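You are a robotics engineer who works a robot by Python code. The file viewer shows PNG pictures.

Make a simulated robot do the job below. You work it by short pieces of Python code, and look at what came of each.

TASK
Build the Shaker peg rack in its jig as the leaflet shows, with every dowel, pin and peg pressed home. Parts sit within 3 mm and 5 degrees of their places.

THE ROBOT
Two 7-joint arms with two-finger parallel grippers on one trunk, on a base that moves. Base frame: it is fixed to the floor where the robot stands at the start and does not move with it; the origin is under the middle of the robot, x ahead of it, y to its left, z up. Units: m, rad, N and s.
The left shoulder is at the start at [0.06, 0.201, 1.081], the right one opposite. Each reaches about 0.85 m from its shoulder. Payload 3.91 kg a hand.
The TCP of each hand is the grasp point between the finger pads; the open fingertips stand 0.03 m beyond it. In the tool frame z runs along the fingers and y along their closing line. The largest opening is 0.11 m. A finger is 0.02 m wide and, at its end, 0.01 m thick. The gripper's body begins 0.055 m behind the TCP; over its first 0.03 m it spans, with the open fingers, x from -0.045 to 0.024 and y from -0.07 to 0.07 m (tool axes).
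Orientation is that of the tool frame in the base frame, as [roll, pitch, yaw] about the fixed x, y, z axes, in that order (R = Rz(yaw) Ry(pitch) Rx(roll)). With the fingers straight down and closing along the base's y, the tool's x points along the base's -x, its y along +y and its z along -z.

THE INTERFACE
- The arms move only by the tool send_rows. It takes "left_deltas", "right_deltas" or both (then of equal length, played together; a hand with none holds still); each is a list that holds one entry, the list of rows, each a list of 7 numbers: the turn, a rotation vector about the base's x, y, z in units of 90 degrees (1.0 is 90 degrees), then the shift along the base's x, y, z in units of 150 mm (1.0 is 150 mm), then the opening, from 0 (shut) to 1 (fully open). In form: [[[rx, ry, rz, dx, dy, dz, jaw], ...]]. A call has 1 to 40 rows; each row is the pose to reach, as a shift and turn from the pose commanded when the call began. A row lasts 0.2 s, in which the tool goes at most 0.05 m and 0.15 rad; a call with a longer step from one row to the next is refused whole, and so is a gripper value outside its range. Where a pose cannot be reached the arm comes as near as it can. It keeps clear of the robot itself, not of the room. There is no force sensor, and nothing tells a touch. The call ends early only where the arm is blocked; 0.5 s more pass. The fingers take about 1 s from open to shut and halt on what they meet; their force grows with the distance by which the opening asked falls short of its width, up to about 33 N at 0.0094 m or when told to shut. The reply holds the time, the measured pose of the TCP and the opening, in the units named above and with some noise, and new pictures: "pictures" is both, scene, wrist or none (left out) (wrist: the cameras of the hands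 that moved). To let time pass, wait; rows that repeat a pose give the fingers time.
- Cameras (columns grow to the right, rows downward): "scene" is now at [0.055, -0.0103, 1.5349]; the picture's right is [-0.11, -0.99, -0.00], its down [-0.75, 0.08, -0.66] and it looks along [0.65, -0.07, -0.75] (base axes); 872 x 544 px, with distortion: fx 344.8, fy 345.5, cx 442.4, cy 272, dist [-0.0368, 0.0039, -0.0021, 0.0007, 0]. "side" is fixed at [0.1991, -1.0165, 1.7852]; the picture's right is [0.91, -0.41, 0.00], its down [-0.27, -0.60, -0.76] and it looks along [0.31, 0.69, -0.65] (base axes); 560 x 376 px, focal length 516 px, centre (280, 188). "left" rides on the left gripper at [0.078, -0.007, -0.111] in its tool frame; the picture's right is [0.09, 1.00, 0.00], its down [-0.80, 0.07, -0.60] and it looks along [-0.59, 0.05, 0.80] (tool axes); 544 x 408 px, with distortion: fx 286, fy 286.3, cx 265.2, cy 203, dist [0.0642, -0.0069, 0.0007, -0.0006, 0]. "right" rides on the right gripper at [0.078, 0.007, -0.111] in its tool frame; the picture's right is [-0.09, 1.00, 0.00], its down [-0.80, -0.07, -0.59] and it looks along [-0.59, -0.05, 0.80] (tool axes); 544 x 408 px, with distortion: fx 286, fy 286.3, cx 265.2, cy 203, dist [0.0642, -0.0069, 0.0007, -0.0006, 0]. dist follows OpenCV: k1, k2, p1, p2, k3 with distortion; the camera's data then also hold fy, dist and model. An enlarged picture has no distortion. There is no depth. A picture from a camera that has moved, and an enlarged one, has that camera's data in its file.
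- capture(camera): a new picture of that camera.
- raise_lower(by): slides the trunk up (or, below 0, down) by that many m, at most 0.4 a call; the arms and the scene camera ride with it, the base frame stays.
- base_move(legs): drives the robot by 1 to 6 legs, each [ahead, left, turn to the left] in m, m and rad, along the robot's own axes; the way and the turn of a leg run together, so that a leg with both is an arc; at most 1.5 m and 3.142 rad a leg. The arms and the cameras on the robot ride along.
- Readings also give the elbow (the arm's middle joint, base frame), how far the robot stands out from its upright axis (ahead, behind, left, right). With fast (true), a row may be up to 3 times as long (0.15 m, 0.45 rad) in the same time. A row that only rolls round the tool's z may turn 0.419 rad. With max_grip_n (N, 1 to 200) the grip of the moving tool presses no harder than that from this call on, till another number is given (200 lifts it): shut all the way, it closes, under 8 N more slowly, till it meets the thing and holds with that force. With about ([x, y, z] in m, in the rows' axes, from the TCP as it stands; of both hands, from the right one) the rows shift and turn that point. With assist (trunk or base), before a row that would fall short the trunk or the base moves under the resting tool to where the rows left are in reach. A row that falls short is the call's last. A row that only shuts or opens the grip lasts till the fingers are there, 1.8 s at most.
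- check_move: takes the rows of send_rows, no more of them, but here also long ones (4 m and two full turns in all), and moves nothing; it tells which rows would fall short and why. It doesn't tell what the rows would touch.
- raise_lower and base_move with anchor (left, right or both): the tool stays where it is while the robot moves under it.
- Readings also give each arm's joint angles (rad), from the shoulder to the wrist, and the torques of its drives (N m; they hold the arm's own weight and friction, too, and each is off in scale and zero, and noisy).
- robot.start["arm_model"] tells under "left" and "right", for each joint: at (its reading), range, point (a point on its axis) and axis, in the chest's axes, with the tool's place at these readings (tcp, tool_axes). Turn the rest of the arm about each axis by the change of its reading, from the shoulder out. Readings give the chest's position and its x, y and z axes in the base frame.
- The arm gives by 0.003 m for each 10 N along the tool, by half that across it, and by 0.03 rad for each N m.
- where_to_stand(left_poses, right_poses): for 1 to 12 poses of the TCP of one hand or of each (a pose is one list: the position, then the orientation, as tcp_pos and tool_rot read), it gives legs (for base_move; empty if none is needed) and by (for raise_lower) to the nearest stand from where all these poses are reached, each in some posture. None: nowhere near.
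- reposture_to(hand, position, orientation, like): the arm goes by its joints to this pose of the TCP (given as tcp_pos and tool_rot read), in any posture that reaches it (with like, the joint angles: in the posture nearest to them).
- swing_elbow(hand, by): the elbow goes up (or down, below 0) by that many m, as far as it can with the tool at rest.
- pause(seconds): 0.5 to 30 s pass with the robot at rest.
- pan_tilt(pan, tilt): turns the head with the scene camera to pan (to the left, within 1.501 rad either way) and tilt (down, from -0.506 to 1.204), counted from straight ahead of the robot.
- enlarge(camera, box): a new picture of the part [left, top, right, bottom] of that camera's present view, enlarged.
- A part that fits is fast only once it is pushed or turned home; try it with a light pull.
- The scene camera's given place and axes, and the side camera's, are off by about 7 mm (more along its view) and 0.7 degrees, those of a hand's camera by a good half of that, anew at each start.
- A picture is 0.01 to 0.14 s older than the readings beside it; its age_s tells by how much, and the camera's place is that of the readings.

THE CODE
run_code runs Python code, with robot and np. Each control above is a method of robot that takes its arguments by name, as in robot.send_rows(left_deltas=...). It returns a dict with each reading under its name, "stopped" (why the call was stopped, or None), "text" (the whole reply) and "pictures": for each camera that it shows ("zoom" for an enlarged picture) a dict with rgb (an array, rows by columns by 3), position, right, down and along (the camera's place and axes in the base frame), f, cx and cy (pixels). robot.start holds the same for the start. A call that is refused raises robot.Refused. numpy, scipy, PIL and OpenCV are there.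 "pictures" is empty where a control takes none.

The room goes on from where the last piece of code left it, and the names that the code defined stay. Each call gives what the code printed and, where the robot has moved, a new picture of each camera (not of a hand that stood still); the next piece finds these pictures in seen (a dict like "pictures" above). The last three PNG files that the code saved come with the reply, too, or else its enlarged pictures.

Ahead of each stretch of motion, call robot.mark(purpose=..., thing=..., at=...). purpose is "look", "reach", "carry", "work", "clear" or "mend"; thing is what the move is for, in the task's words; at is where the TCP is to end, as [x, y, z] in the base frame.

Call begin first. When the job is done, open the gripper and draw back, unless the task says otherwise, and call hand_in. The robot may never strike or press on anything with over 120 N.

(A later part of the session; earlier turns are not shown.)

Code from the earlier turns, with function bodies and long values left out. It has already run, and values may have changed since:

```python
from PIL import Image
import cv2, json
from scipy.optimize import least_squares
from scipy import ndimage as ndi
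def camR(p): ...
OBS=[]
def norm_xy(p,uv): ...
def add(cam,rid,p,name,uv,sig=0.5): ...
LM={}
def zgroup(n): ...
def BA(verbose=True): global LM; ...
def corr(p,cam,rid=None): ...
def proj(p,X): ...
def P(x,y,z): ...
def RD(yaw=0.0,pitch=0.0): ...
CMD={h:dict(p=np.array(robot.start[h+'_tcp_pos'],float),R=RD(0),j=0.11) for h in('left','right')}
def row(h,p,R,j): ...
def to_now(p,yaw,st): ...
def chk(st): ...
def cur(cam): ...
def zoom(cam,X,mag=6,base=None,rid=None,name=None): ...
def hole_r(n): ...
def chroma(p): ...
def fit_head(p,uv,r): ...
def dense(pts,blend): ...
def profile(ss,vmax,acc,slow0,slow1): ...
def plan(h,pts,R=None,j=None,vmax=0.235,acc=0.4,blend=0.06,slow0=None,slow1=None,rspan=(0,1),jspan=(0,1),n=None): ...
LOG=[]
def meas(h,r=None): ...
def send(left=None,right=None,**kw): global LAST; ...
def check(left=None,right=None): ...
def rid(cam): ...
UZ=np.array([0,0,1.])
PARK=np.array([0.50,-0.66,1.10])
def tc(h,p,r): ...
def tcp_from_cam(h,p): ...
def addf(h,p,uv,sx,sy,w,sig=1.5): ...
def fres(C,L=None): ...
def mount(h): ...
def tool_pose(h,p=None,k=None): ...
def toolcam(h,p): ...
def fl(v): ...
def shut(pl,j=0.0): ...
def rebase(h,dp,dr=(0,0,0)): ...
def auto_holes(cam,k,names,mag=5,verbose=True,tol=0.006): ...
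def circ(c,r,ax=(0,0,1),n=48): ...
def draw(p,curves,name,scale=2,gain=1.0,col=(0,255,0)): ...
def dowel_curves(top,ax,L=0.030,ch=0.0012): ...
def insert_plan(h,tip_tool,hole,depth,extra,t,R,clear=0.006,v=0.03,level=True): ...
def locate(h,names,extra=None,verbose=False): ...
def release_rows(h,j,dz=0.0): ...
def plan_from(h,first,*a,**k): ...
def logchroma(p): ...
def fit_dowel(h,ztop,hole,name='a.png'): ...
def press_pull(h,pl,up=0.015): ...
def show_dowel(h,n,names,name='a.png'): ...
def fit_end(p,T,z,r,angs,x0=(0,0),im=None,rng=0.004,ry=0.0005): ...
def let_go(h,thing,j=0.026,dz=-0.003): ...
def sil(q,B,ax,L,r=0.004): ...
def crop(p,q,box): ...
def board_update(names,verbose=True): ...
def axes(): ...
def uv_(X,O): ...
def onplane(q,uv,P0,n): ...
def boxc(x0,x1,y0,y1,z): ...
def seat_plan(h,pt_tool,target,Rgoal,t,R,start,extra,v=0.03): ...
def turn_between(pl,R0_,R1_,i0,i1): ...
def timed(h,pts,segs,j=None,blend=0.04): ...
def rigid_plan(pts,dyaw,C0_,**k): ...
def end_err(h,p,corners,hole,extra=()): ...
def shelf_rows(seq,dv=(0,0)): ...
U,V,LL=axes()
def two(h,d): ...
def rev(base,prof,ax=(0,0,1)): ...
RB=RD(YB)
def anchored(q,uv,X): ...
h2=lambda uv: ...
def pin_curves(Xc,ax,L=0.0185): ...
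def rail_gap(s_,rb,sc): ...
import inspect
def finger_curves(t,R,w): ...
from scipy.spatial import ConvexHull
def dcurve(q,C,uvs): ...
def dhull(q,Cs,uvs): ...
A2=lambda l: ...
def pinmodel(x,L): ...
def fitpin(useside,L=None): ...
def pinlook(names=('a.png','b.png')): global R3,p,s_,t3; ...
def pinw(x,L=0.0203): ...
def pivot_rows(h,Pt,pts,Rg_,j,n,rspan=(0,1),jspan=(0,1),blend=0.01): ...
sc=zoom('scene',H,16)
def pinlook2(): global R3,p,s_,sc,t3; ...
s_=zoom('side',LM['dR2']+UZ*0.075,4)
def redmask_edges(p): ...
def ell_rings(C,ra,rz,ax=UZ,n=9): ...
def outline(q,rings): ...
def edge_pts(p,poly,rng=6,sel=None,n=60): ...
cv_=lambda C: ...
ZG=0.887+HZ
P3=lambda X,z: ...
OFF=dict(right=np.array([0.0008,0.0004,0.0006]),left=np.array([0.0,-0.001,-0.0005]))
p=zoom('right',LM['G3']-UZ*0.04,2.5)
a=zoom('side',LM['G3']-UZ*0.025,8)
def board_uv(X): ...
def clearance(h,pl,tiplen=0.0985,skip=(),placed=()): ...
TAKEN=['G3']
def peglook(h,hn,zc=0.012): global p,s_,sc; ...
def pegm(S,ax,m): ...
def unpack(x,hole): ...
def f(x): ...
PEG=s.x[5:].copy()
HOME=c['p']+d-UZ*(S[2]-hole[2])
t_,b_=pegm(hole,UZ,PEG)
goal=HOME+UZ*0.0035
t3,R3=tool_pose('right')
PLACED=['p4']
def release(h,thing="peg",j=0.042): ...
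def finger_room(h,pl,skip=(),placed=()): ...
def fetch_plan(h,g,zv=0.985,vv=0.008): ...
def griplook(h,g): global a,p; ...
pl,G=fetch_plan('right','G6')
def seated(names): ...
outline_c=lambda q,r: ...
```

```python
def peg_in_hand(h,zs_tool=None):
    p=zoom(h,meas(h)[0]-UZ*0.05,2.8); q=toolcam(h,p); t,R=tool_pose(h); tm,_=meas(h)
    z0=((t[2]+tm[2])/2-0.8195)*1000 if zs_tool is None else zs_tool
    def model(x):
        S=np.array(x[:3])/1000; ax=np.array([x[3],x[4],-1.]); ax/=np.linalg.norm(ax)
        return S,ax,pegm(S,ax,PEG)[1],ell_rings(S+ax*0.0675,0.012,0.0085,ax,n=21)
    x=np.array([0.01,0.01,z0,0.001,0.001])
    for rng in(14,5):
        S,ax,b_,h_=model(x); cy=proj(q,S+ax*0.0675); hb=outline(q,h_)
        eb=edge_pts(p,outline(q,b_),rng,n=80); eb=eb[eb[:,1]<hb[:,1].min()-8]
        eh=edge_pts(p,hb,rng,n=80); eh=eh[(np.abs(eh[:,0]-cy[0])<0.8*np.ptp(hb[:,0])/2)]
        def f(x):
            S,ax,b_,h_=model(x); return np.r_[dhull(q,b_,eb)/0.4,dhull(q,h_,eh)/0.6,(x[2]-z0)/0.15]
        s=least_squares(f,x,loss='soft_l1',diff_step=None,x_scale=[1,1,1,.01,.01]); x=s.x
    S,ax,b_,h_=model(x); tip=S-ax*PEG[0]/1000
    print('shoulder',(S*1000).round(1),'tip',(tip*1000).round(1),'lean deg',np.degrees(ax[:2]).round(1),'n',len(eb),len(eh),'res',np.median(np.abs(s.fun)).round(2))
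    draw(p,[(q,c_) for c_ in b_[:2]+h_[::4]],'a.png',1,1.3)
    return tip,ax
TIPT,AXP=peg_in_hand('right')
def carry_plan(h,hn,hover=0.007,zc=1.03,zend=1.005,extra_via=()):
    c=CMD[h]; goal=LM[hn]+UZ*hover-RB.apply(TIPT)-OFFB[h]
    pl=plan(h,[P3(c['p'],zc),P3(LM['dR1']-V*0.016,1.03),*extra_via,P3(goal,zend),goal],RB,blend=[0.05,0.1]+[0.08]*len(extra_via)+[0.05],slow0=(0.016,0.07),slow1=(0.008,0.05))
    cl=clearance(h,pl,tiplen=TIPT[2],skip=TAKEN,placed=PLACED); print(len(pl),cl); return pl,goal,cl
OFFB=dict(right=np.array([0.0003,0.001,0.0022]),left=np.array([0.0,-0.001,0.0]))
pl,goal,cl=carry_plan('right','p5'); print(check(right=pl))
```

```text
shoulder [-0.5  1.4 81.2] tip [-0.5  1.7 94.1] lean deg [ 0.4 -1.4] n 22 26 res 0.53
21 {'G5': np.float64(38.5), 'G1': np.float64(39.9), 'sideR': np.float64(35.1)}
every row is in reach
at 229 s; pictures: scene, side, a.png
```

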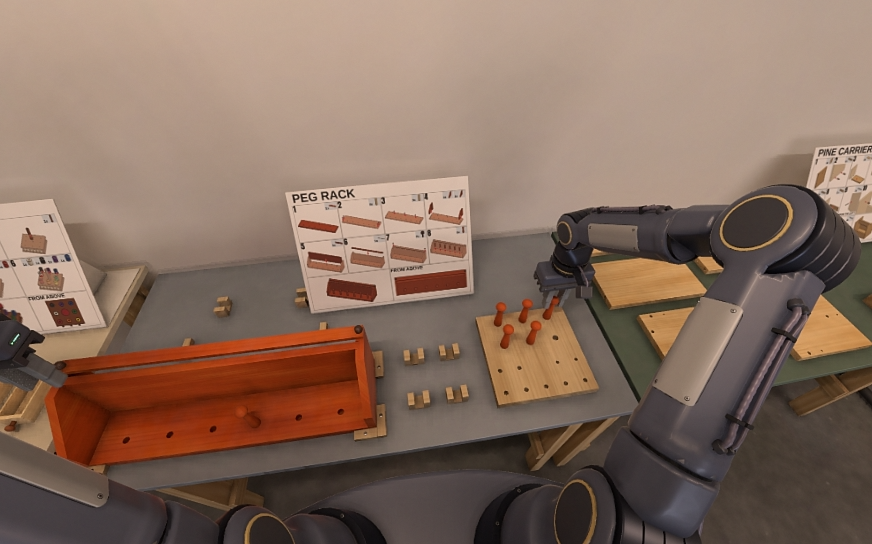

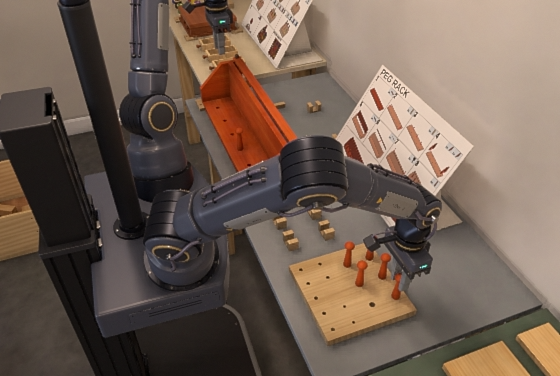

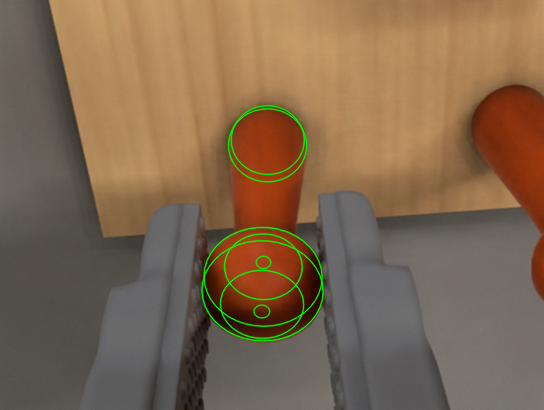

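```python
robot.mark(purpose="carry",thing="peg",at=fl(goal))
send(right=pl)
def gradmap(p):
    a=np.log(p['rgb'][:,:,:2].astype(float)+8); g=0
    return [np.stack([ndi.gaussian_filter(a[:,:,k],1.3,order=o) for o in((0,1),(1,0))],-1) for k in range(2)]
def sil_pts(q,S,ax):
    """outline points of the tenon's end and of the flange, as seen: (world point, part)"""
    t_,b_=pegm(S,ax,PEG); Ht=ConvexHull(proj(q,np.vstack(t_))); Hb=ConvexHull(proj(q,np.vstack(b_))); top=proj(q,S+ax*0.022); dn=proj(q,S)-top; dn/=np.linalg.norm(dn); out=[]
    for Hh,other in((Ht,Hb),(Hb,None)):
        P=Hh.points[Hh.vertices]; Pc=np.vstack([P,P[:1]]); s=np.r_[0,np.cumsum(np.linalg.norm(np.diff(Pc,axis=0),axis=1))]; t=np.arange(0,s[-1],3.0)
        f=lambda t:np.c_[np.interp(t%s[-1],s,Pc[:,0]),np.interp(t%s[-1],s,Pc[:,1])]; X=f(t); d=f(t+1.5)-f(t-1.5); n=np.c_[d[:,1],-d[:,0]]; n/=np.linalg.norm(n,axis=1)[:,None]
        k=(X-top)@dn>0 if other is None else (X@other.equations[:,:2].T+other.equations[:,2]).max(1)>1.5
        out.append((X[k],n[k]))
    return out
def hover_fit(h,hn,others,views=('hand','side','scene'),rng=3.0):
    global p,s_,sc,Q
    hole=LM[hn]; t,R=locate(h,others); X=hole+UZ*0.012
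    p=zoom(h,X,6,rid=rid(h)); s_=zoom('side',X,12); sc=zoom('scene',X,14)
    Q=dict(hand=(p,corr(p,h,rid(h))),side=(s_,anchored(corr(s_,'side'),proj(corr(s_,'side'),hole)+SIDEB*s_['f']/7224,hole)),scene=(sc,corr(sc,'scene')))
    tip0=t+R.apply(TIPT); ax=R.apply(AXP); S0=tip0+ax*PEG[0]/1000; print('expected tip',uv_(tip0,hole).round(2))
    g=np.arange(-rng,rng+.01,0.2); gz=np.arange(-1.6,1.61,0.2); D=np.stack(np.meshgrid(g,g,gz,indexing='ij'),-1).reshape(-1,3); Dw=(D@np.array([U,V,UZ]))/1000; tot=0
    for v in views:
        pp,q=Q[v]; G=gradmap(pp); sh=proj(q,S0+Dw)-proj(q,S0); lo=np.floor(sh.min(0))-1; hi=np.ceil(sh.max(0))+1
        gx,gy=np.meshgrid(np.arange(lo[0],hi[0]+.1,0.5),np.arange(lo[1],hi[1]+.1,0.5)); M=0; cnt=0
        for Xs,Ns in sil_pts(q,S0,ax):
            for x,n in zip(Xs,Ns):
                e=sum(ndi.map_coordinates(G_@n,[x[1]+gy,x[0]+gx],order=1,mode='nearest')**2 for G_ in G)**0.5 if False else sum((ndi.map_coordinates(G_[...,0],[x[1]+gy,x[0]+gx],order=1,mode='nearest')*n[0]+ndi.map_coordinates(G_[...,1],[x[1]+gy,x[0]+gx],order=1,mode='nearest')*n[1])**2 for G_ in G)**0.5
                M=M+np.tanh(e/0.03); cnt+=1
        M=M/cnt; i=np.unravel_index(M.argmax(),M.shape); print(v,'best px',gx[i],gy[i],'score %.2f/%.2f'%(M.max(),M.mean()))
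        tot=tot+ndi.map_coordinates(M,[(sh[:,1]-lo[1])*2,(sh[:,0]-lo[0])*2],order=1)
    i=np.argmax(tot-0.01*D[:,2]**2); S=S0+Dw[i]; tip=S-ax*PEG[0]/1000; print('fit shift',D[i].round(1),'tip',uv_(tip,hole).round(2))
    t_,b_=pegm(S,ax,PEG); ims=[]
    for v in('hand','side','scene'):
        pp,q=Q[v]; im=np.clip(pp['rgb']*1.4,0,255).astype(np.uint8); c0=proj(q,hole+UZ*0.012); w=0.022*q['f']/np.linalg.norm(hole-q['position']); k=460/(2*w)
        A=np.array([[k,0,230-k*c0[0]],[0,k,230-k*c0[1]]]); im=cv2.warpAffine(im,A,(460,460),flags=cv2.INTER_CUBIC)
        for pts,col in [(x[0][::2],(0,255,0)) for x in sil_pts(q,S,ax)]+[(proj(q,circ(hole,0.00645,n=24)),(0,200,255))]:
            for u_,v_ in pts@A[:,:2].T+A[:,2]: cv2.circle(im,(int(round(u_*16)),int(round(v_*16))),14,col,-1,cv2.LINE_AA,4)
        ims.append(im)
    Image.fromarray(np.hstack(ims)).save('a.png')
    return tip,S,ax
SIDEB=np.array([0.9,0.6])
tipw,S,ax=hover_fit('right','p5',['p6','p3','p2'])
```

```text
right t 234.0 at [0.6037 0.1184 0.9164] meas-cmd mm [ 1.5  1.4 -0.6] rot mrad [-5.  2.  1.] w 0.0225
right96 ['p6', 'p3'] fix [ 0.2  0.1  0.  -0.1  0.5 -0.7] res 0.1 tcp [0.6027 0.1175 0.9175] [-3.1384 -0.0031  3.0924]
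expected tip [-0.79 -0.06  5.3 ]
hand best px 4.0 -1.0 score 0.88/0.41
side best px -1.0 -4.0 score 0.92/0.47
scene best px 11.0 17.5 score 0.81/0.45
fit shift [ 0.4 -0.4  0.6] tip [-0.39 -0.46  5.9 ]
at 234 s; pictures: scene, right, side, a.png
```

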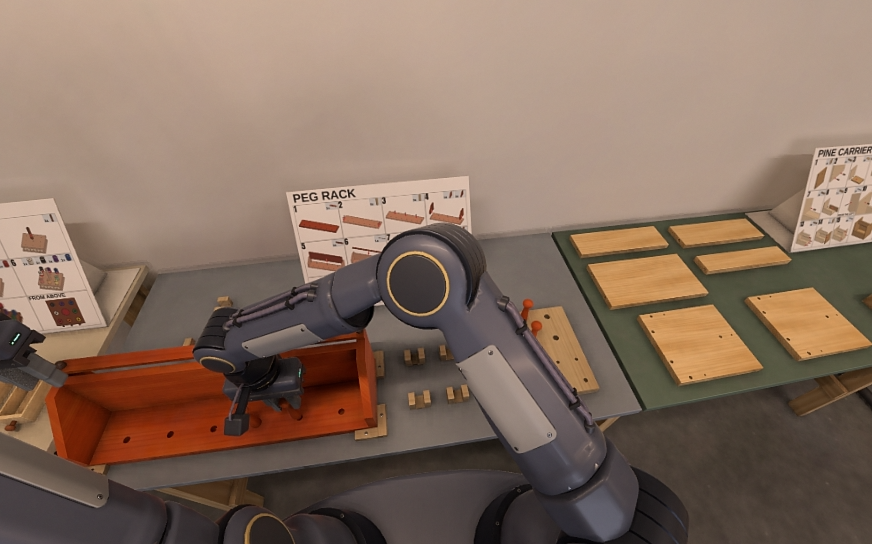

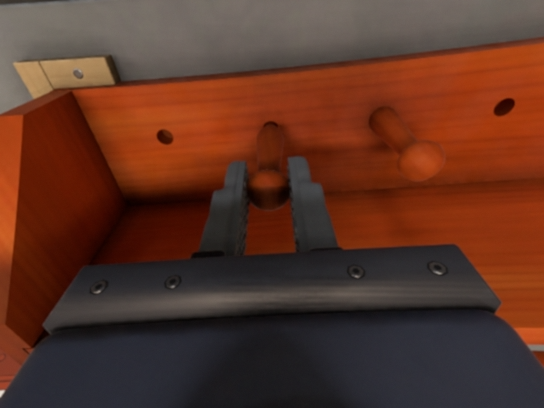

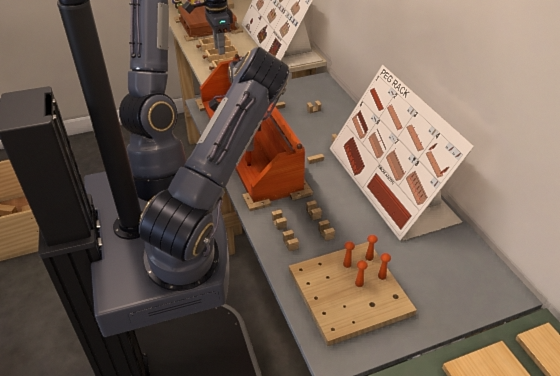

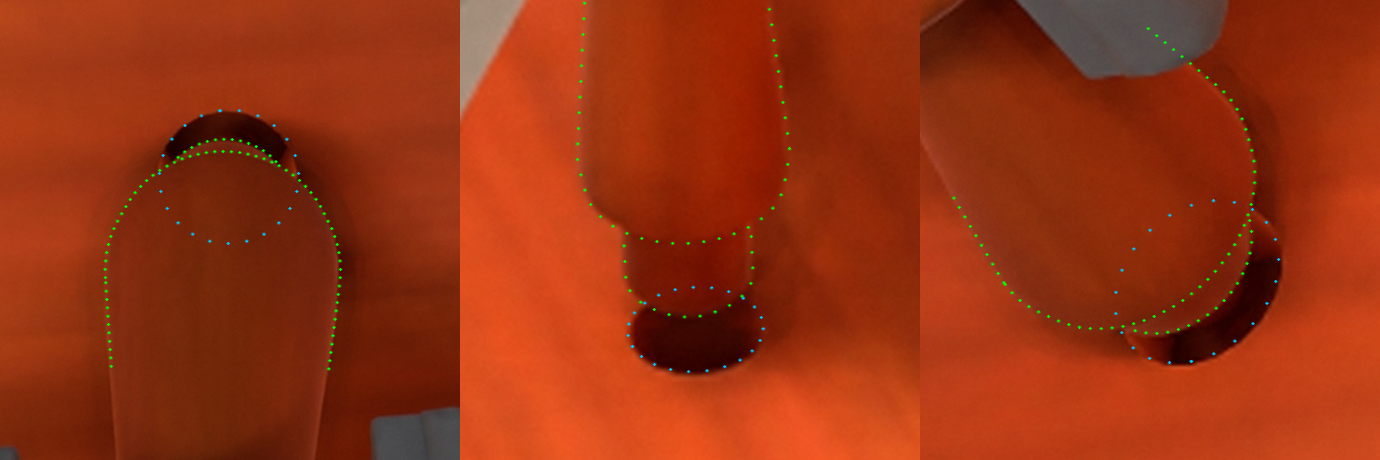

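```python
def press_peg(h,hn,tipw,S,ax,extra=0.012,up=0.0035):
    global HOME
    hole=LM[hn]; c=CMD[h]; d=hole-tipw; d[2]=0; HOME=c['p']+d-UZ*(S[2]-hole[2]); lean=-np.r_[ax[:2],0]*0.04
    robot.mark(purpose="work",thing="peg",at=fl(HOME))
    pl=plan(h,[c['p']+d-UZ*0.002,HOME+UZ*0.006,HOME+lean-UZ*extra],vmax=0.03,acc=0.15,blend=0.001)
    send(**{h:pl+[pl[-1]]}); zp=meas(h)[0][2]
    send(**{h:plan(h,[HOME+lean+UZ*up],vmax=0.05,acc=0.25)})
    print('home cmd z %.4f'%HOME[2],[(r['t'],np.round(r[h+'_joint torques'][:4],1).tolist()) for r in LOG[-3:]])
def flush_look(h,hn):
    hole=LM[hn]; ims=[]
    for cam,mag in((h,6),('side',12),('scene',14)):
        pp=zoom(cam,hole+UZ*0.008,mag); q=corr(pp,cam)
        im=np.clip(pp['rgb']*1.5,0,255).astype(np.uint8); c0=proj(q,hole+UZ*0.008); w=0.022*q['f']/np.linalg.norm(hole-q['position']); k=460/(2*w)
        A=np.array([[k,0,230-k*c0[0]],[0,k,230-k*c0[1]]]); im=cv2.warpAffine(im,A,(460,460),flags=cv2.INTER_CUBIC)
        if cam!=h:
            for u_,v_ in sil_pts(q,hole,UZ)[1][0][::3]@A[:,:2].T+A[:,2]: cv2.circle(im,(int(round(u_*16)),int(round(v_*16))),14,(0,255,0),-1,cv2.LINE_AA,4)
        ims.append(im)
    Image.fromarray(np.hstack(ims)).save('a.png')
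press_peg('right','p5',tipw,S,ax); flush_look('right','p5')
```

```text
right t 235.7 at [0.6036 0.1211 0.8968] meas-cmd mm [ 0.7  2.9 10.6] rot mrad [ 2. -1. -0.] w 0.0225
right t 236.8 at [0.6043 0.1189 0.898 ] meas-cmd mm [ 1.4  0.7 -3.7] rot mrad [-1.  7.  1.] w 0.0225
home cmd z 0.8982 [(234.0, [-3.9, -18.5, 3.3, -4.8]), (235.7, [-2.5, -7.6, 0.3, -0.8]), (236.8, [-4.8, -23.2, 4.4, -6.2])]
at 237 s; pictures: scene, right, side, a.png
```

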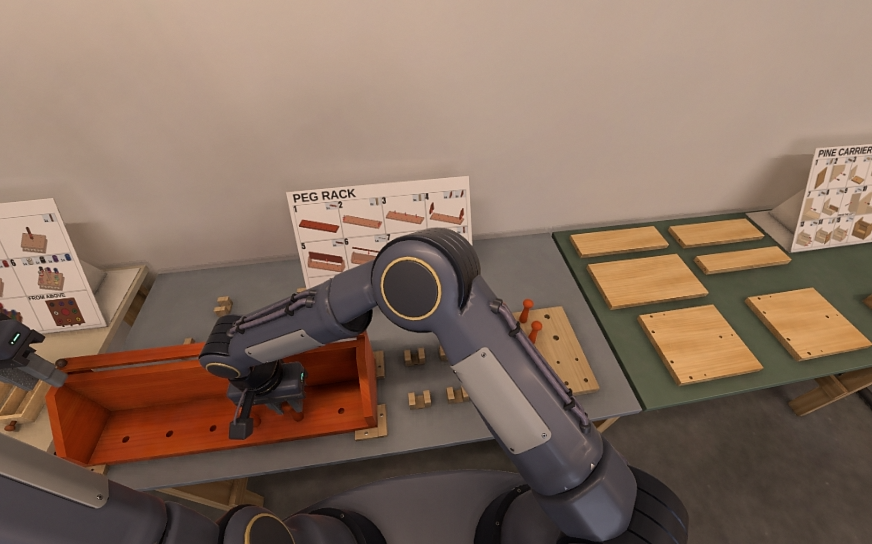

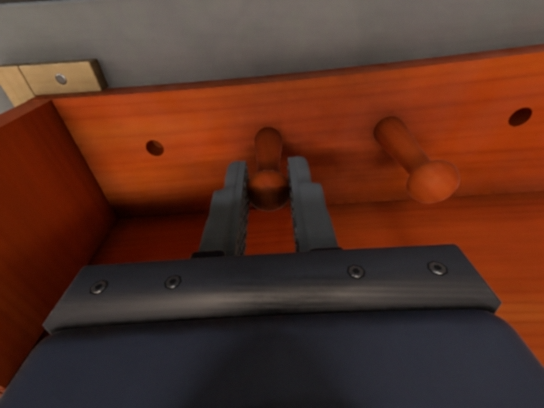

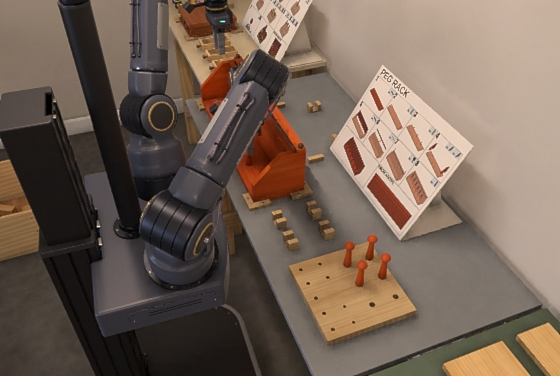

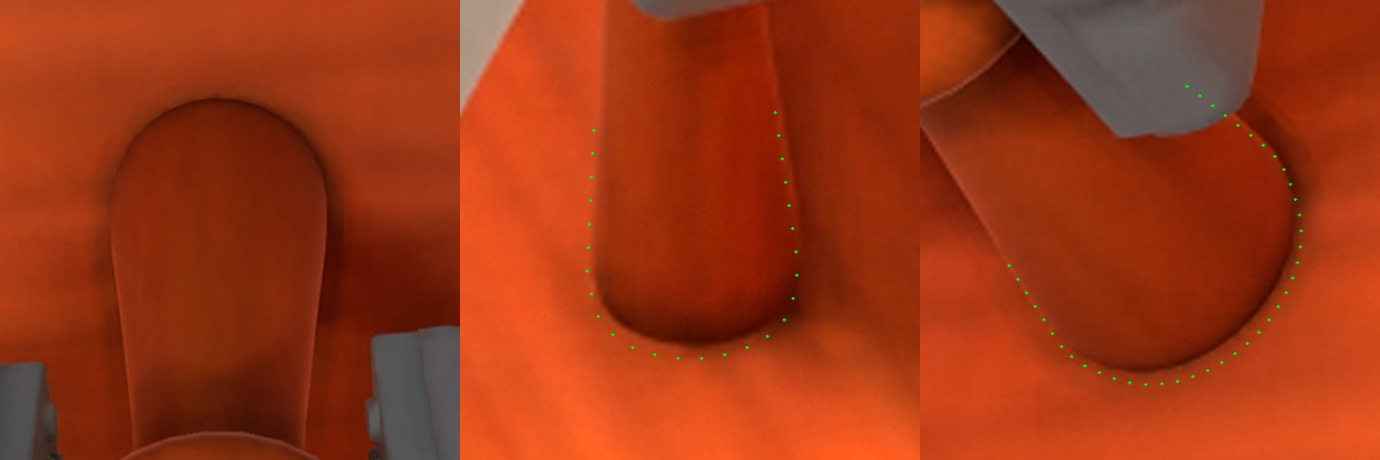

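```python
n0=len(OBS); o1=auto_holes('scene','tmp',['p1','p2','p3','p6']); o2=auto_holes('side','tmp2',['p1','p2','p3','p6'],mag=6); del OBS[n0:]
z=zoom('side',LM['dR2']+UZ*0.06,3.5); draw(z,[],'b.png',2,1.3)
```

```text
scene p1 off mm [1.7 2.2] dia 12.82 0.09 1.0 True
scene p2 off mm [1.6 1.8] dia 12.81 0.08 1.0 True
scene p3 off mm [1.6 1.5] dia 12.84 0.08 1.0 True
scene p6 off mm [1.5 0.6] dia 12.84 0.07 1.0 True
side p1 off mm [-19.8 -20. ] dia 25.59 0.58 0.72 False
side p2 off mm [-1.7 -8.5] dia 16.00 1.61 0.9 False
side p3 off mm [  0.8 -11. ] dia 18.41 0.85 0.72 False
side p6 off mm [7.3 2.5] dia 15.66 1.57 0.76 False
at 237 s; pictures: b.png
```

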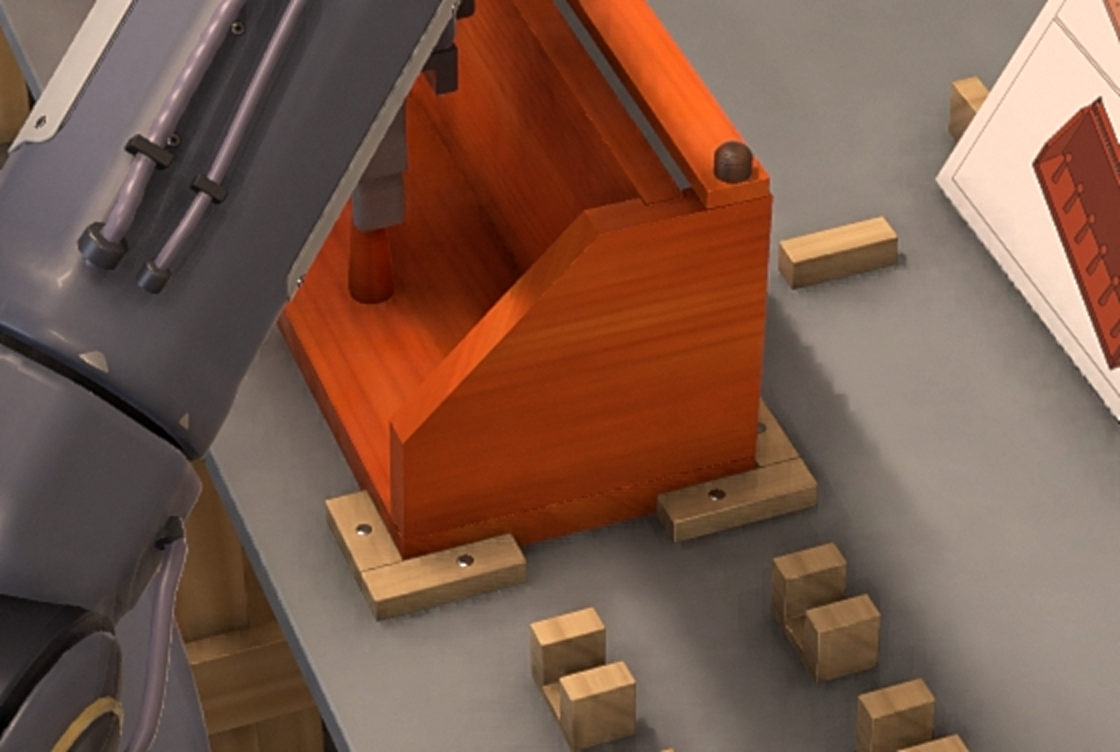

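```python
PLACED=['p4','p5']
def release(h,thing="peg",j=0.042,dz=0.0):
    c=CMD[h]; g=c['p']+UZ*dz; robot.mark(purpose="clear",thing=thing,at=fl(g))
    return send(**{h:([(c['p']+UZ*dz*0.6,c['R'],c['j']),(g,c['R'],c['j'])] if dz else [])+[(g,c['R'],j)]})
release('right',dz=-0.0045)
OFF['right']=np.array([0.0,0.0,0.0005])
pl,G=fetch_plan('right','G5'); r_=check(right=pl); print(r_); assert 'every' in r_
robot.mark(purpose="reach",thing="peg",at=fl(G))
send(right=shut(pl)); TAKEN.append('G5')
board_update(['p1','p2','p3','p6']); TIPT,AXP=peg_in_hand('right'); seated(['p5'])
```

```text
right t 238.2 at [0.6051 0.1201 0.8982] meas-cmd mm [2.2 1.9 1. ] rot mrad [-1.  4. -0.] w 0.0425
18 {'p5': np.float64(22.2), 'sideR': np.float64(18.2), 'G1': np.float64(51.1), 'G4': np.float64(27.0), 'G5': np.float64(27.0)}
every row is in reach
right t 243.0 at [ 0.735  -0.4034  0.8999] meas-cmd mm [ 1.4 -2.2  1.4] rot mrad [-9. -5.  3.] w 0.0225
board from ['p1', 'p2', 'p3', 'p6'] shift mm [-0.97 -0.32] turn mrad 0.04
shoulder [ 0.2  1.4 82.5] tip [ 0.2  1.7 95.4] lean deg [ 0.  -1.4] n 25 29 res 0.42
at 243 s; pictures: scene, right, side, a.png, b.png
```

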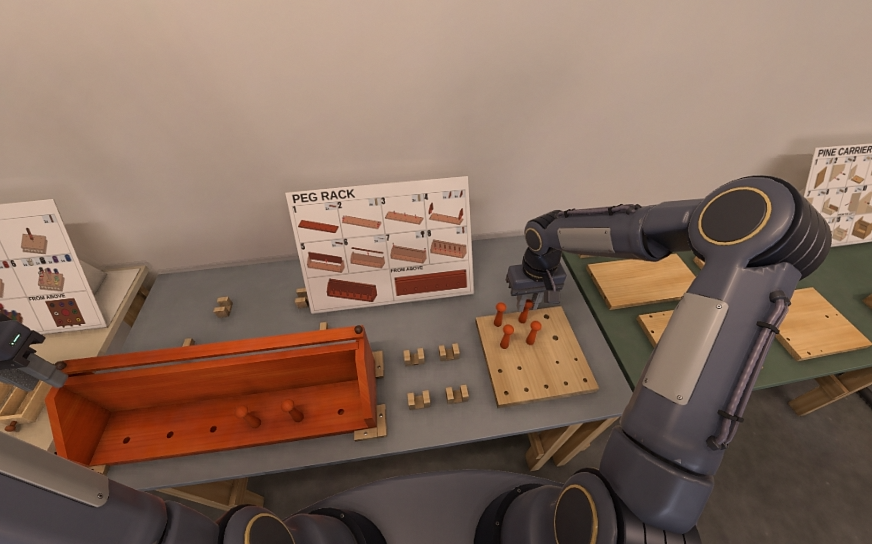

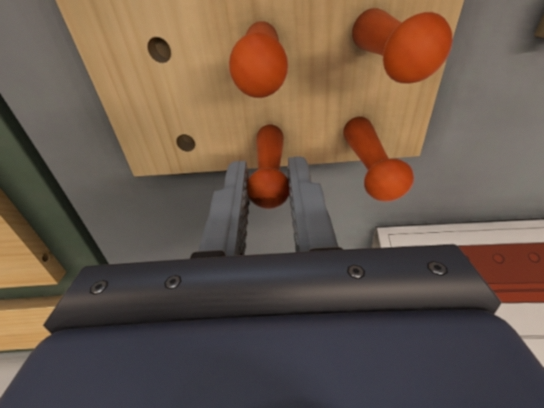

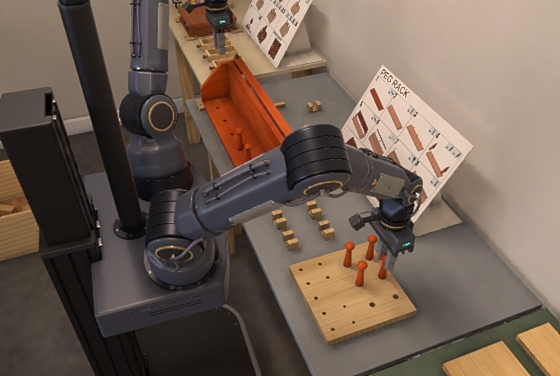

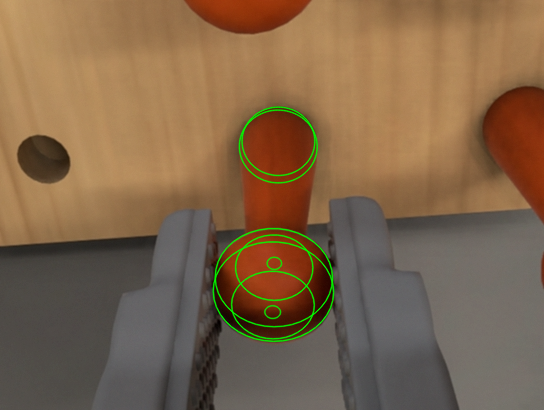

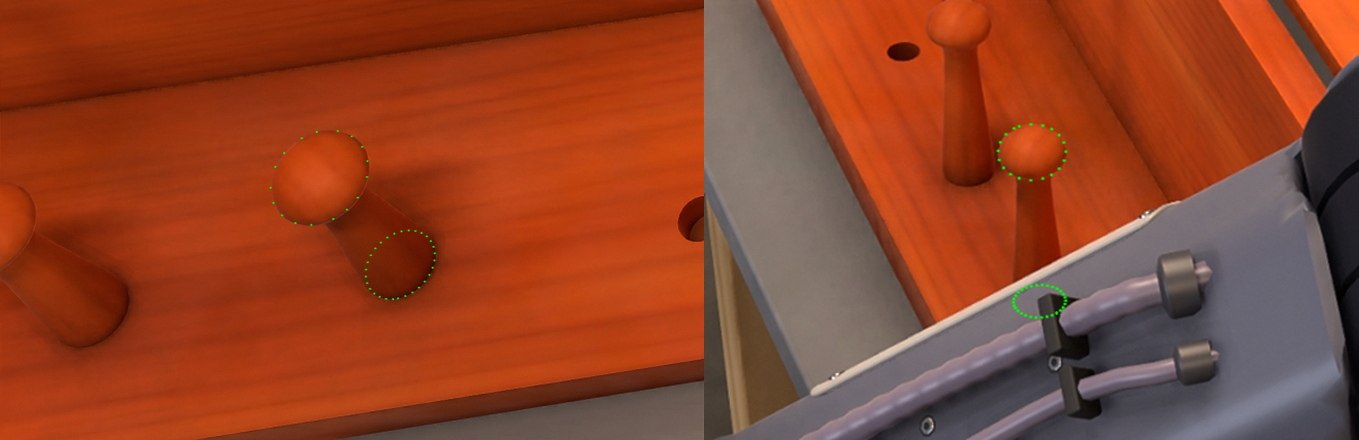

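```python
OFFB['right']=np.array([0.0003,0.0005,0.001])
pl,goal,cl=carry_plan('right','p6',zend=1.025); r_=check(right=pl); print(r_); assert 'every' in r_ and min(cl.values())>15
robot.mark(purpose="carry",thing="peg",at=fl(goal))
send(right=pl)
tipw,S,ax=hover_fit('right','p6',['p3'],views=('hand','scene'))
```

```text
19 {'G1': np.float64(38.6), 'sideR': np.float64(33.6)}
every row is in reach
right t 247.3 at [0.5985 0.0334 0.9194] meas-cmd mm [-0.2 -0.1 -0.1] rot mrad [-2. -1. -0.] w 0.0225
no landmarks
expected tip [-0.12 -0.93  6.04]
hand best px 0.5 0.0 score 0.85/0.41
scene best px -2.5 0.5 score 0.92/0.52
fit shift [ 0.2 -0.2  0.4] tip [ 0.08 -1.13  6.44]
at 247 s; pictures: scene, right, side, a.png
```

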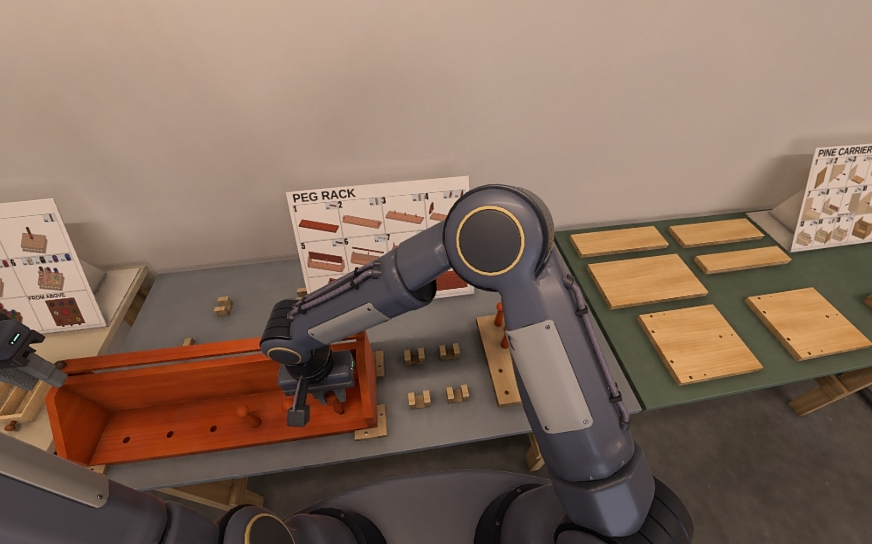

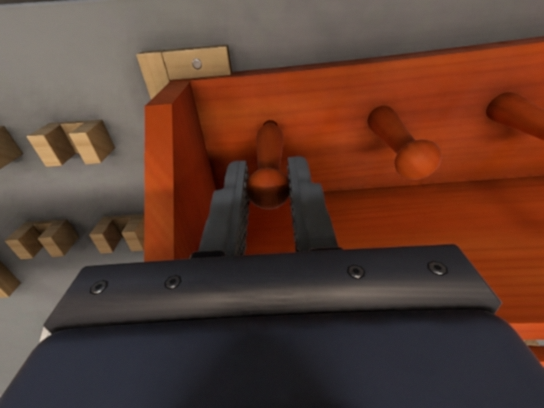

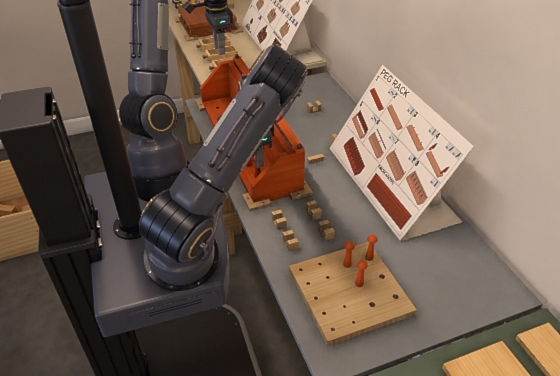

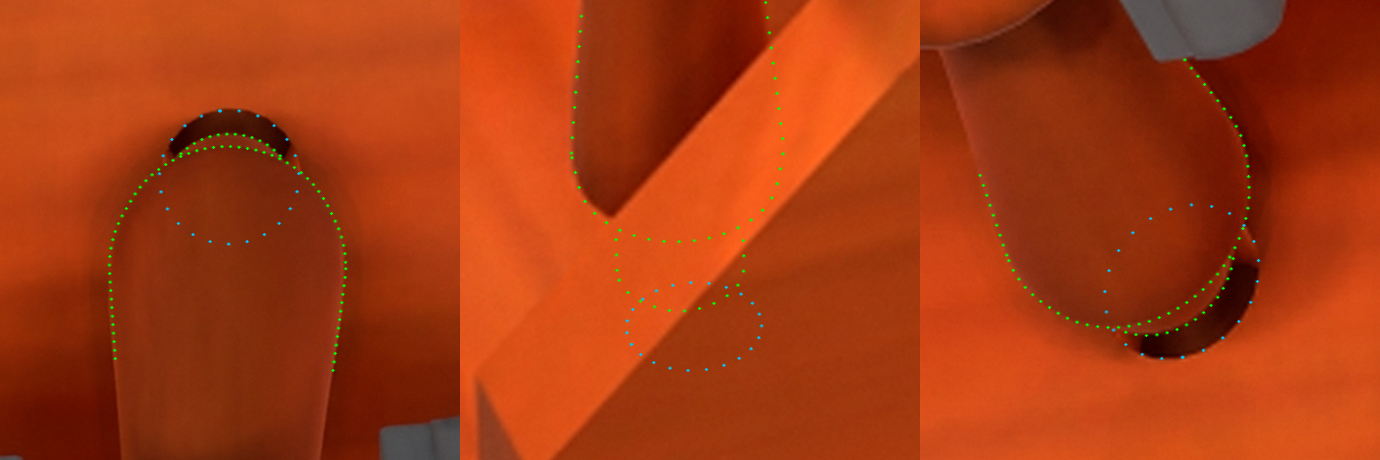

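```python
press_peg('right','p6',tipw,S,ax,up=0.002); flush_look('right','p6')
n0=len(OBS); o1=auto_holes('scene','tmp',['p1','p2','p3']); del OBS[n0:]
```

```text
right t 249.0 at [0.5999 0.036  0.8977] meas-cmd mm [0.2 1.8 9.5] rot mrad [ 2. -3.  1.] w 0.0224
right t 250.1 at [0.599  0.0346 0.8986] meas-cmd mm [-0.7  0.4 -3.6] rot mrad [4. 3. 3.] w 0.0223
home cmd z 0.9002 [(247.3, [-3.2, -16.0, 3.6, -4.2]), (249.0, [-1.6, -6.5, -0.2, -1.0]), (250.1, [-4.9, -20.1, 4.7, -5.4])]
scene p1 off mm [0.9 1.2] dia 12.84 0.09 1.0 True
scene p2 off mm [0.9 1.1] dia 12.84 0.07 1.0 True
scene p3 off mm [0.9 1. ] dia 12.87 0.07 1.0 True
at 250 s; pictures: scene, right, side, a.png
```

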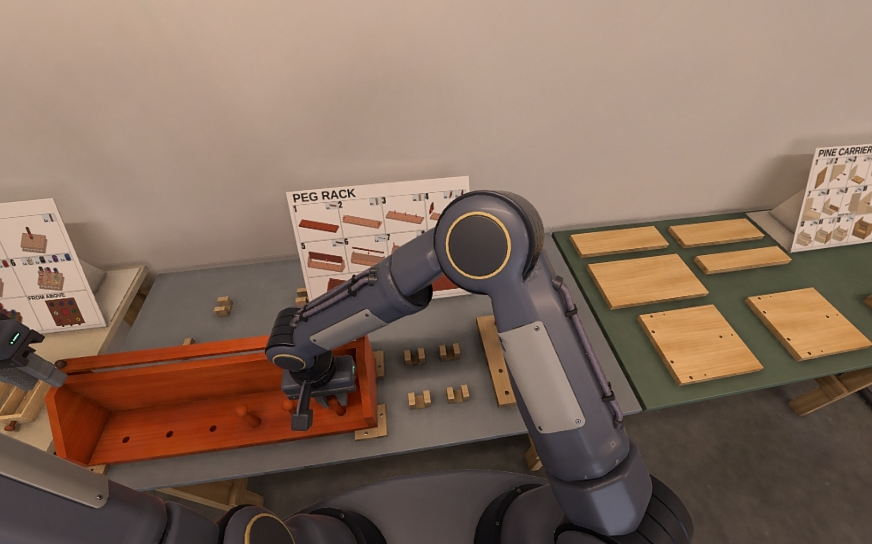

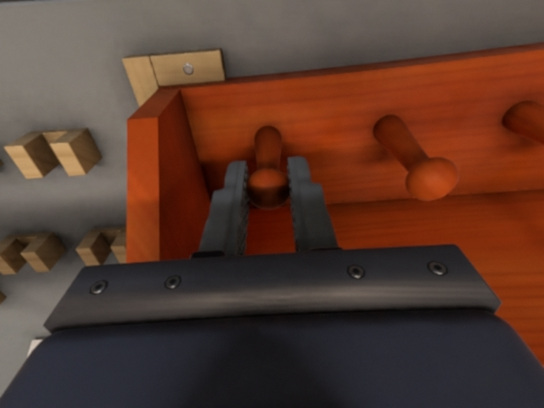

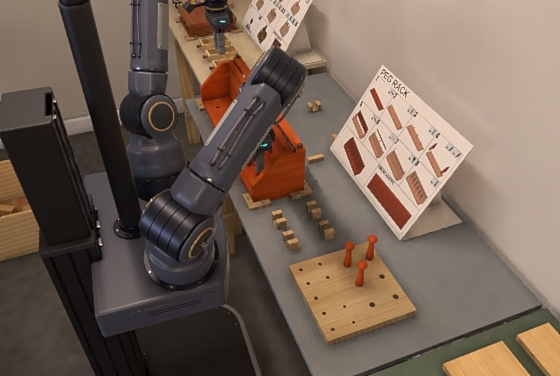

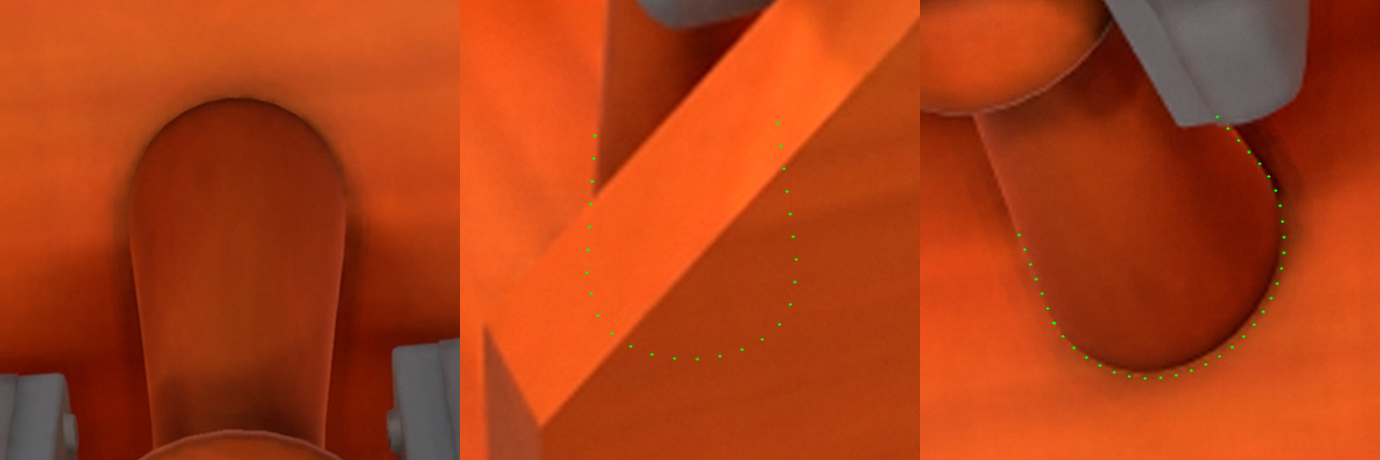

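```python
PLACED=['p4','p5','p6']
release('right',dz=-0.0042)
c=CMD['right']
plr=plan('right',[P3(c['p'],1.0),np.array([0.575,-0.12,1.03]),np.array(PARK)],RB,0.042,blend=[0.05,0.1],slow0=(0.012,0.09))
G=P3(LM['G1'],ZG)-OFF['left']
pll=plan('left',[np.array([0.635,0.0,1.04]),P3(G,0.985),G],RB,0.042,blend=[0.1,0.045],slow1=(0.015,0.06),jspan=(0.3,0.6))
k=3; pll=[(CMD['left']['p'],CMD['left']['R'],CMD['left']['j'])]*k+pll
print(len(plr),len(pll),finger_room('right',plr,TAKEN,PLACED),finger_room('left',pll,TAKEN,PLACED)); print(check(left=shut(pll),right=plr))
print([round(pll[i][0][1]-plr[min(i,len(plr)-1)][0][1],2) for i in range(len(pll))])
```

```text
right t 251.2 at [0.6012 0.0346 0.8985] meas-cmd mm [1.5 0.4 0.5] rot mrad [-3.  3.  2.] w 0.042
20 25 {'p6': np.float64(45.5), 'sideR': np.float64(36.3)} {'sideR': np.float64(49.6), 'shelf': np.float64(27.6), 'G1': np.float64(34.4)}
every row is in reach
[np.float64(0.41), np.float64(0.41), np.float64(0.41), np.float64(0.43), np.float64(0.45), np.float64(0.45), np.float64(0.45), np.float64(0.45), np.float64(0.45), np.float64(0.45), np.float64(0.45), np.float64(0.45), np.float64(0.45), np.float64(0.45), np.float64(0.45), np.float64(0.45), np.float64(0.45), np.float64(0.44), np.float64(0.42), np.float64(0.38), np.float64(0.34), np.float64(0.32), np.float64(0.32), np.float64(0.32), np.float64(0.32)]
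at 251 s; pictures: scene, right, side
```

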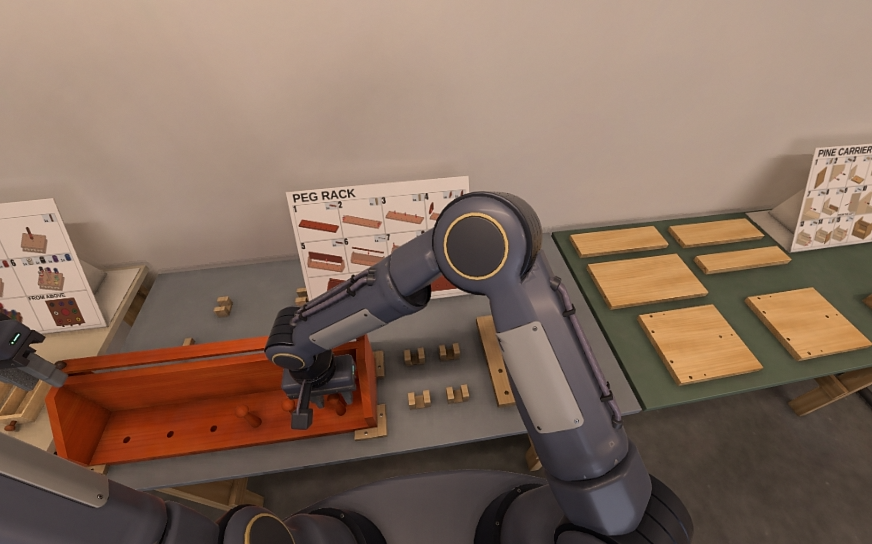

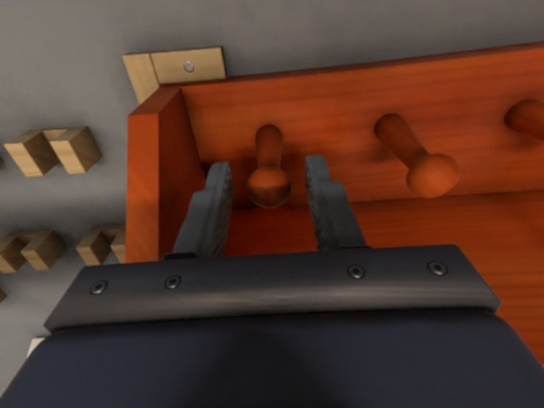

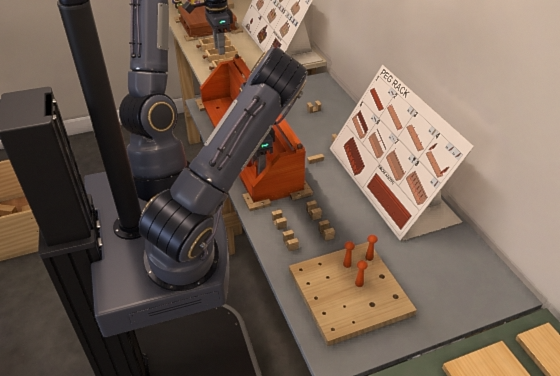

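```python
robot.mark(purpose="reach",thing="peg",at=fl(G))
send(left=shut(pll),right=plr); TAKEN.append('G1')
board_update(['p1','p2','p3']); TIPT,AXP=peg_in_hand('left'); print(uv_(tool_pose('left')[0],LM['G1']).round(1)); seated(['p6'])
```

```text
left t 258.1 at [ 0.6773 -0.3355  0.9004] meas-cmd mm [ 0.4 -0.2  0.9] rot mrad [-3.  2. -1.] w 0.0224
right t 258.1 at [ 0.4988 -0.6613  1.1003] meas-cmd mm [-1.2 -1.3  0.3] rot mrad [-3. -1.  2.] w 0.042
board from ['p1', 'p2', 'p3'] shift mm [-0.73 -0.58] turn mrad 1.54
shoulder [-0.4  0.1 84.7] tip [-0.4  0.2 97.6] lean deg [-0.3 -0.3] n 42 20 res 0.59
[ 1.9  1.2 14.8]
at 258 s; pictures: scene, right, left, side, a.png, b.png
```

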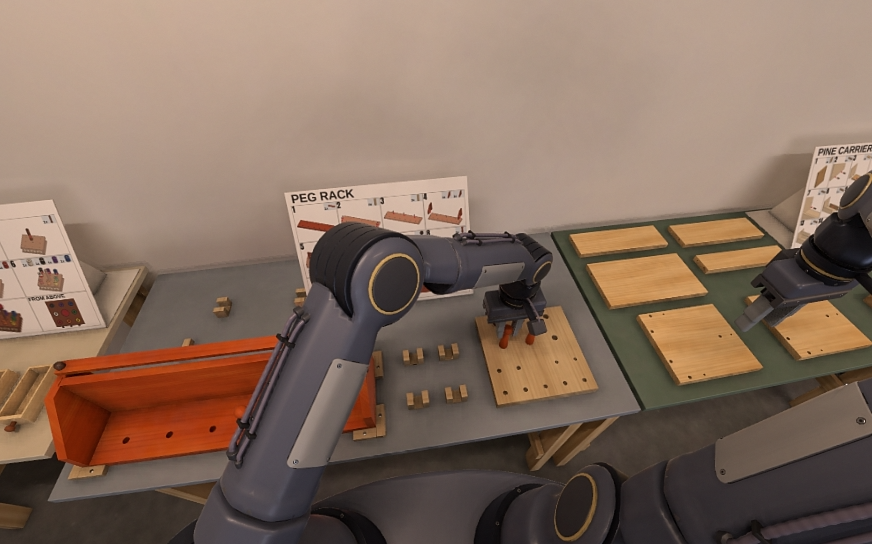

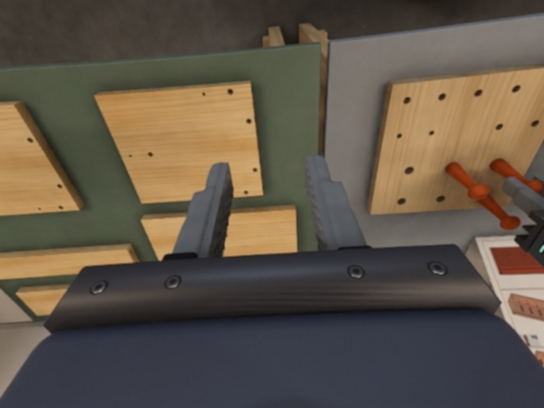

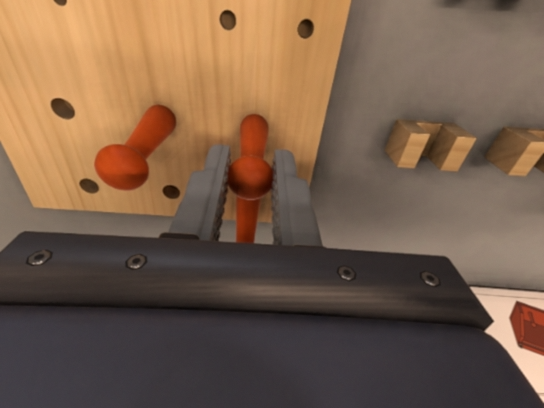

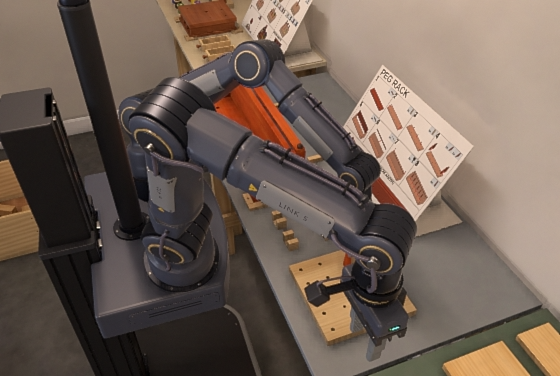

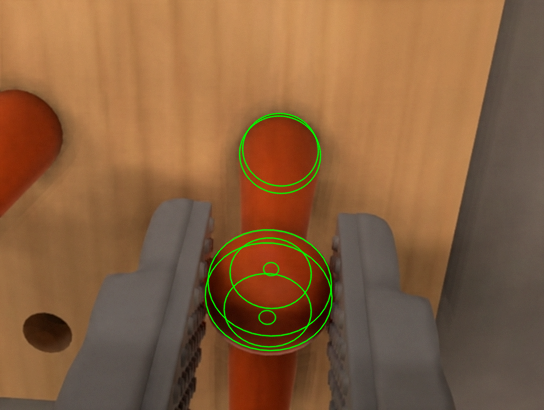

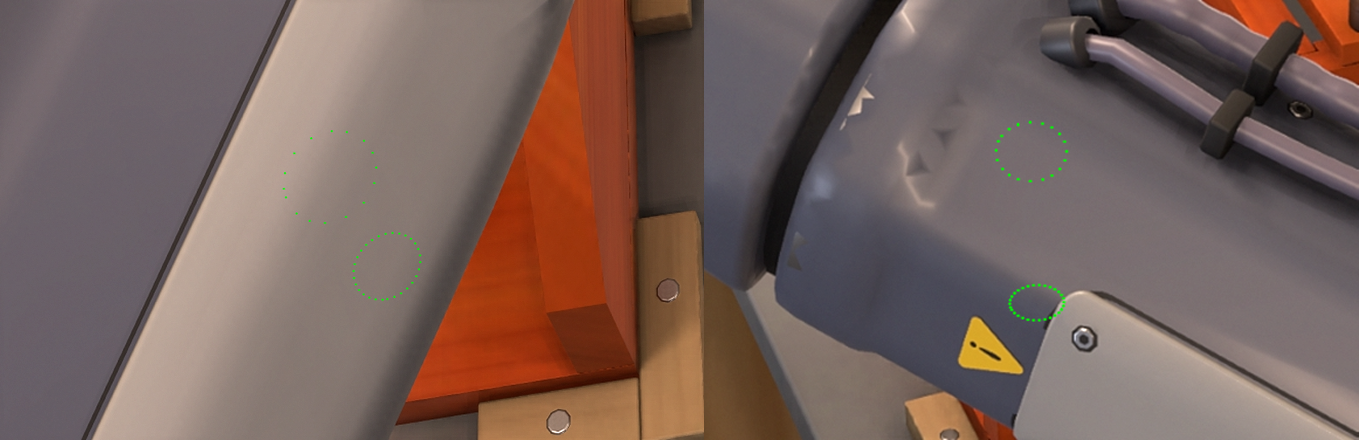

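```python
src=inspect.getsource(peg_in_hand).replace("S=np.array(x[:3])/1000;","S=np.array([x[0],x[1],z0])/1000;"); exec(src)
TIPT,AXP=peg_in_hand('left')
OFFB['left']=np.array([0.0,0.0,0.0])
def carry_plan(h,hn,hover=0.007,zc=1.03,zend=1.01,extra_via=()):
    c=CMD[h]; goal=LM[hn]+UZ*hover-RB.apply(TIPT)-OFFB[h]
    pl=plan(h,[P3(c['p'],zc),P3(LM['dR1']-V*0.016,1.03),*extra_via,P3(goal,zend),goal],RB,blend=[0.05,0.1]+[0.08]*len(extra_via)+[0.05],slow0=(0.016,0.07),slow1=(0.008,0.05))
    cl=clearance(h,pl,tiplen=TIPT[2],skip=TAKEN,placed=PLACED); print(len(pl),cl); return pl,goal,cl
pl,goal,cl=carry_plan('left','p1'); r_=check(left=pl); print(r_); assert 'every' in r_ and min(cl.values())>15
robot.mark(purpose="carry",thing="peg",at=fl(goal))
send(left=pl)
tipw,S,ax=hover_fit('left','p1',['p2','p3'],views=('hand','scene'))
```

```text
shoulder [ 0.6  0.1 81.6] tip [ 0.6  0.2 94.5] lean deg [ 0.2 -0.3] n 34 22 res 1.04
25 {'sideR': np.float64(36.6), 'p6': np.float64(36.6), 'p5': np.float64(32.8), 'p4': np.float64(29.2)}
every row is in reach
left t 264.3 at [0.6227 0.4544 0.92  ] meas-cmd mm [ 1.9 -0.2  0.4] rot mrad [-3.  2. -1.] w 0.0224
left106 ['p2', 'p3'] fix [-0.5  0.4 -0.4 -0.3 -1.2  0.5] res 0.3 tcp [0.6219 0.4555 0.9211] [-3.1378 -0.0021  3.0924]
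expected tip [0.66 0.88 8.49]
hand best px -1.5 -3.0 score 0.88/0.36
scene best px -2.0 2.0 score 0.86/0.34
fit shift [-0.2 -0.4  0.4] tip [0.46 0.48 8.89]
at 264 s; pictures: scene, left, side, a.png
```

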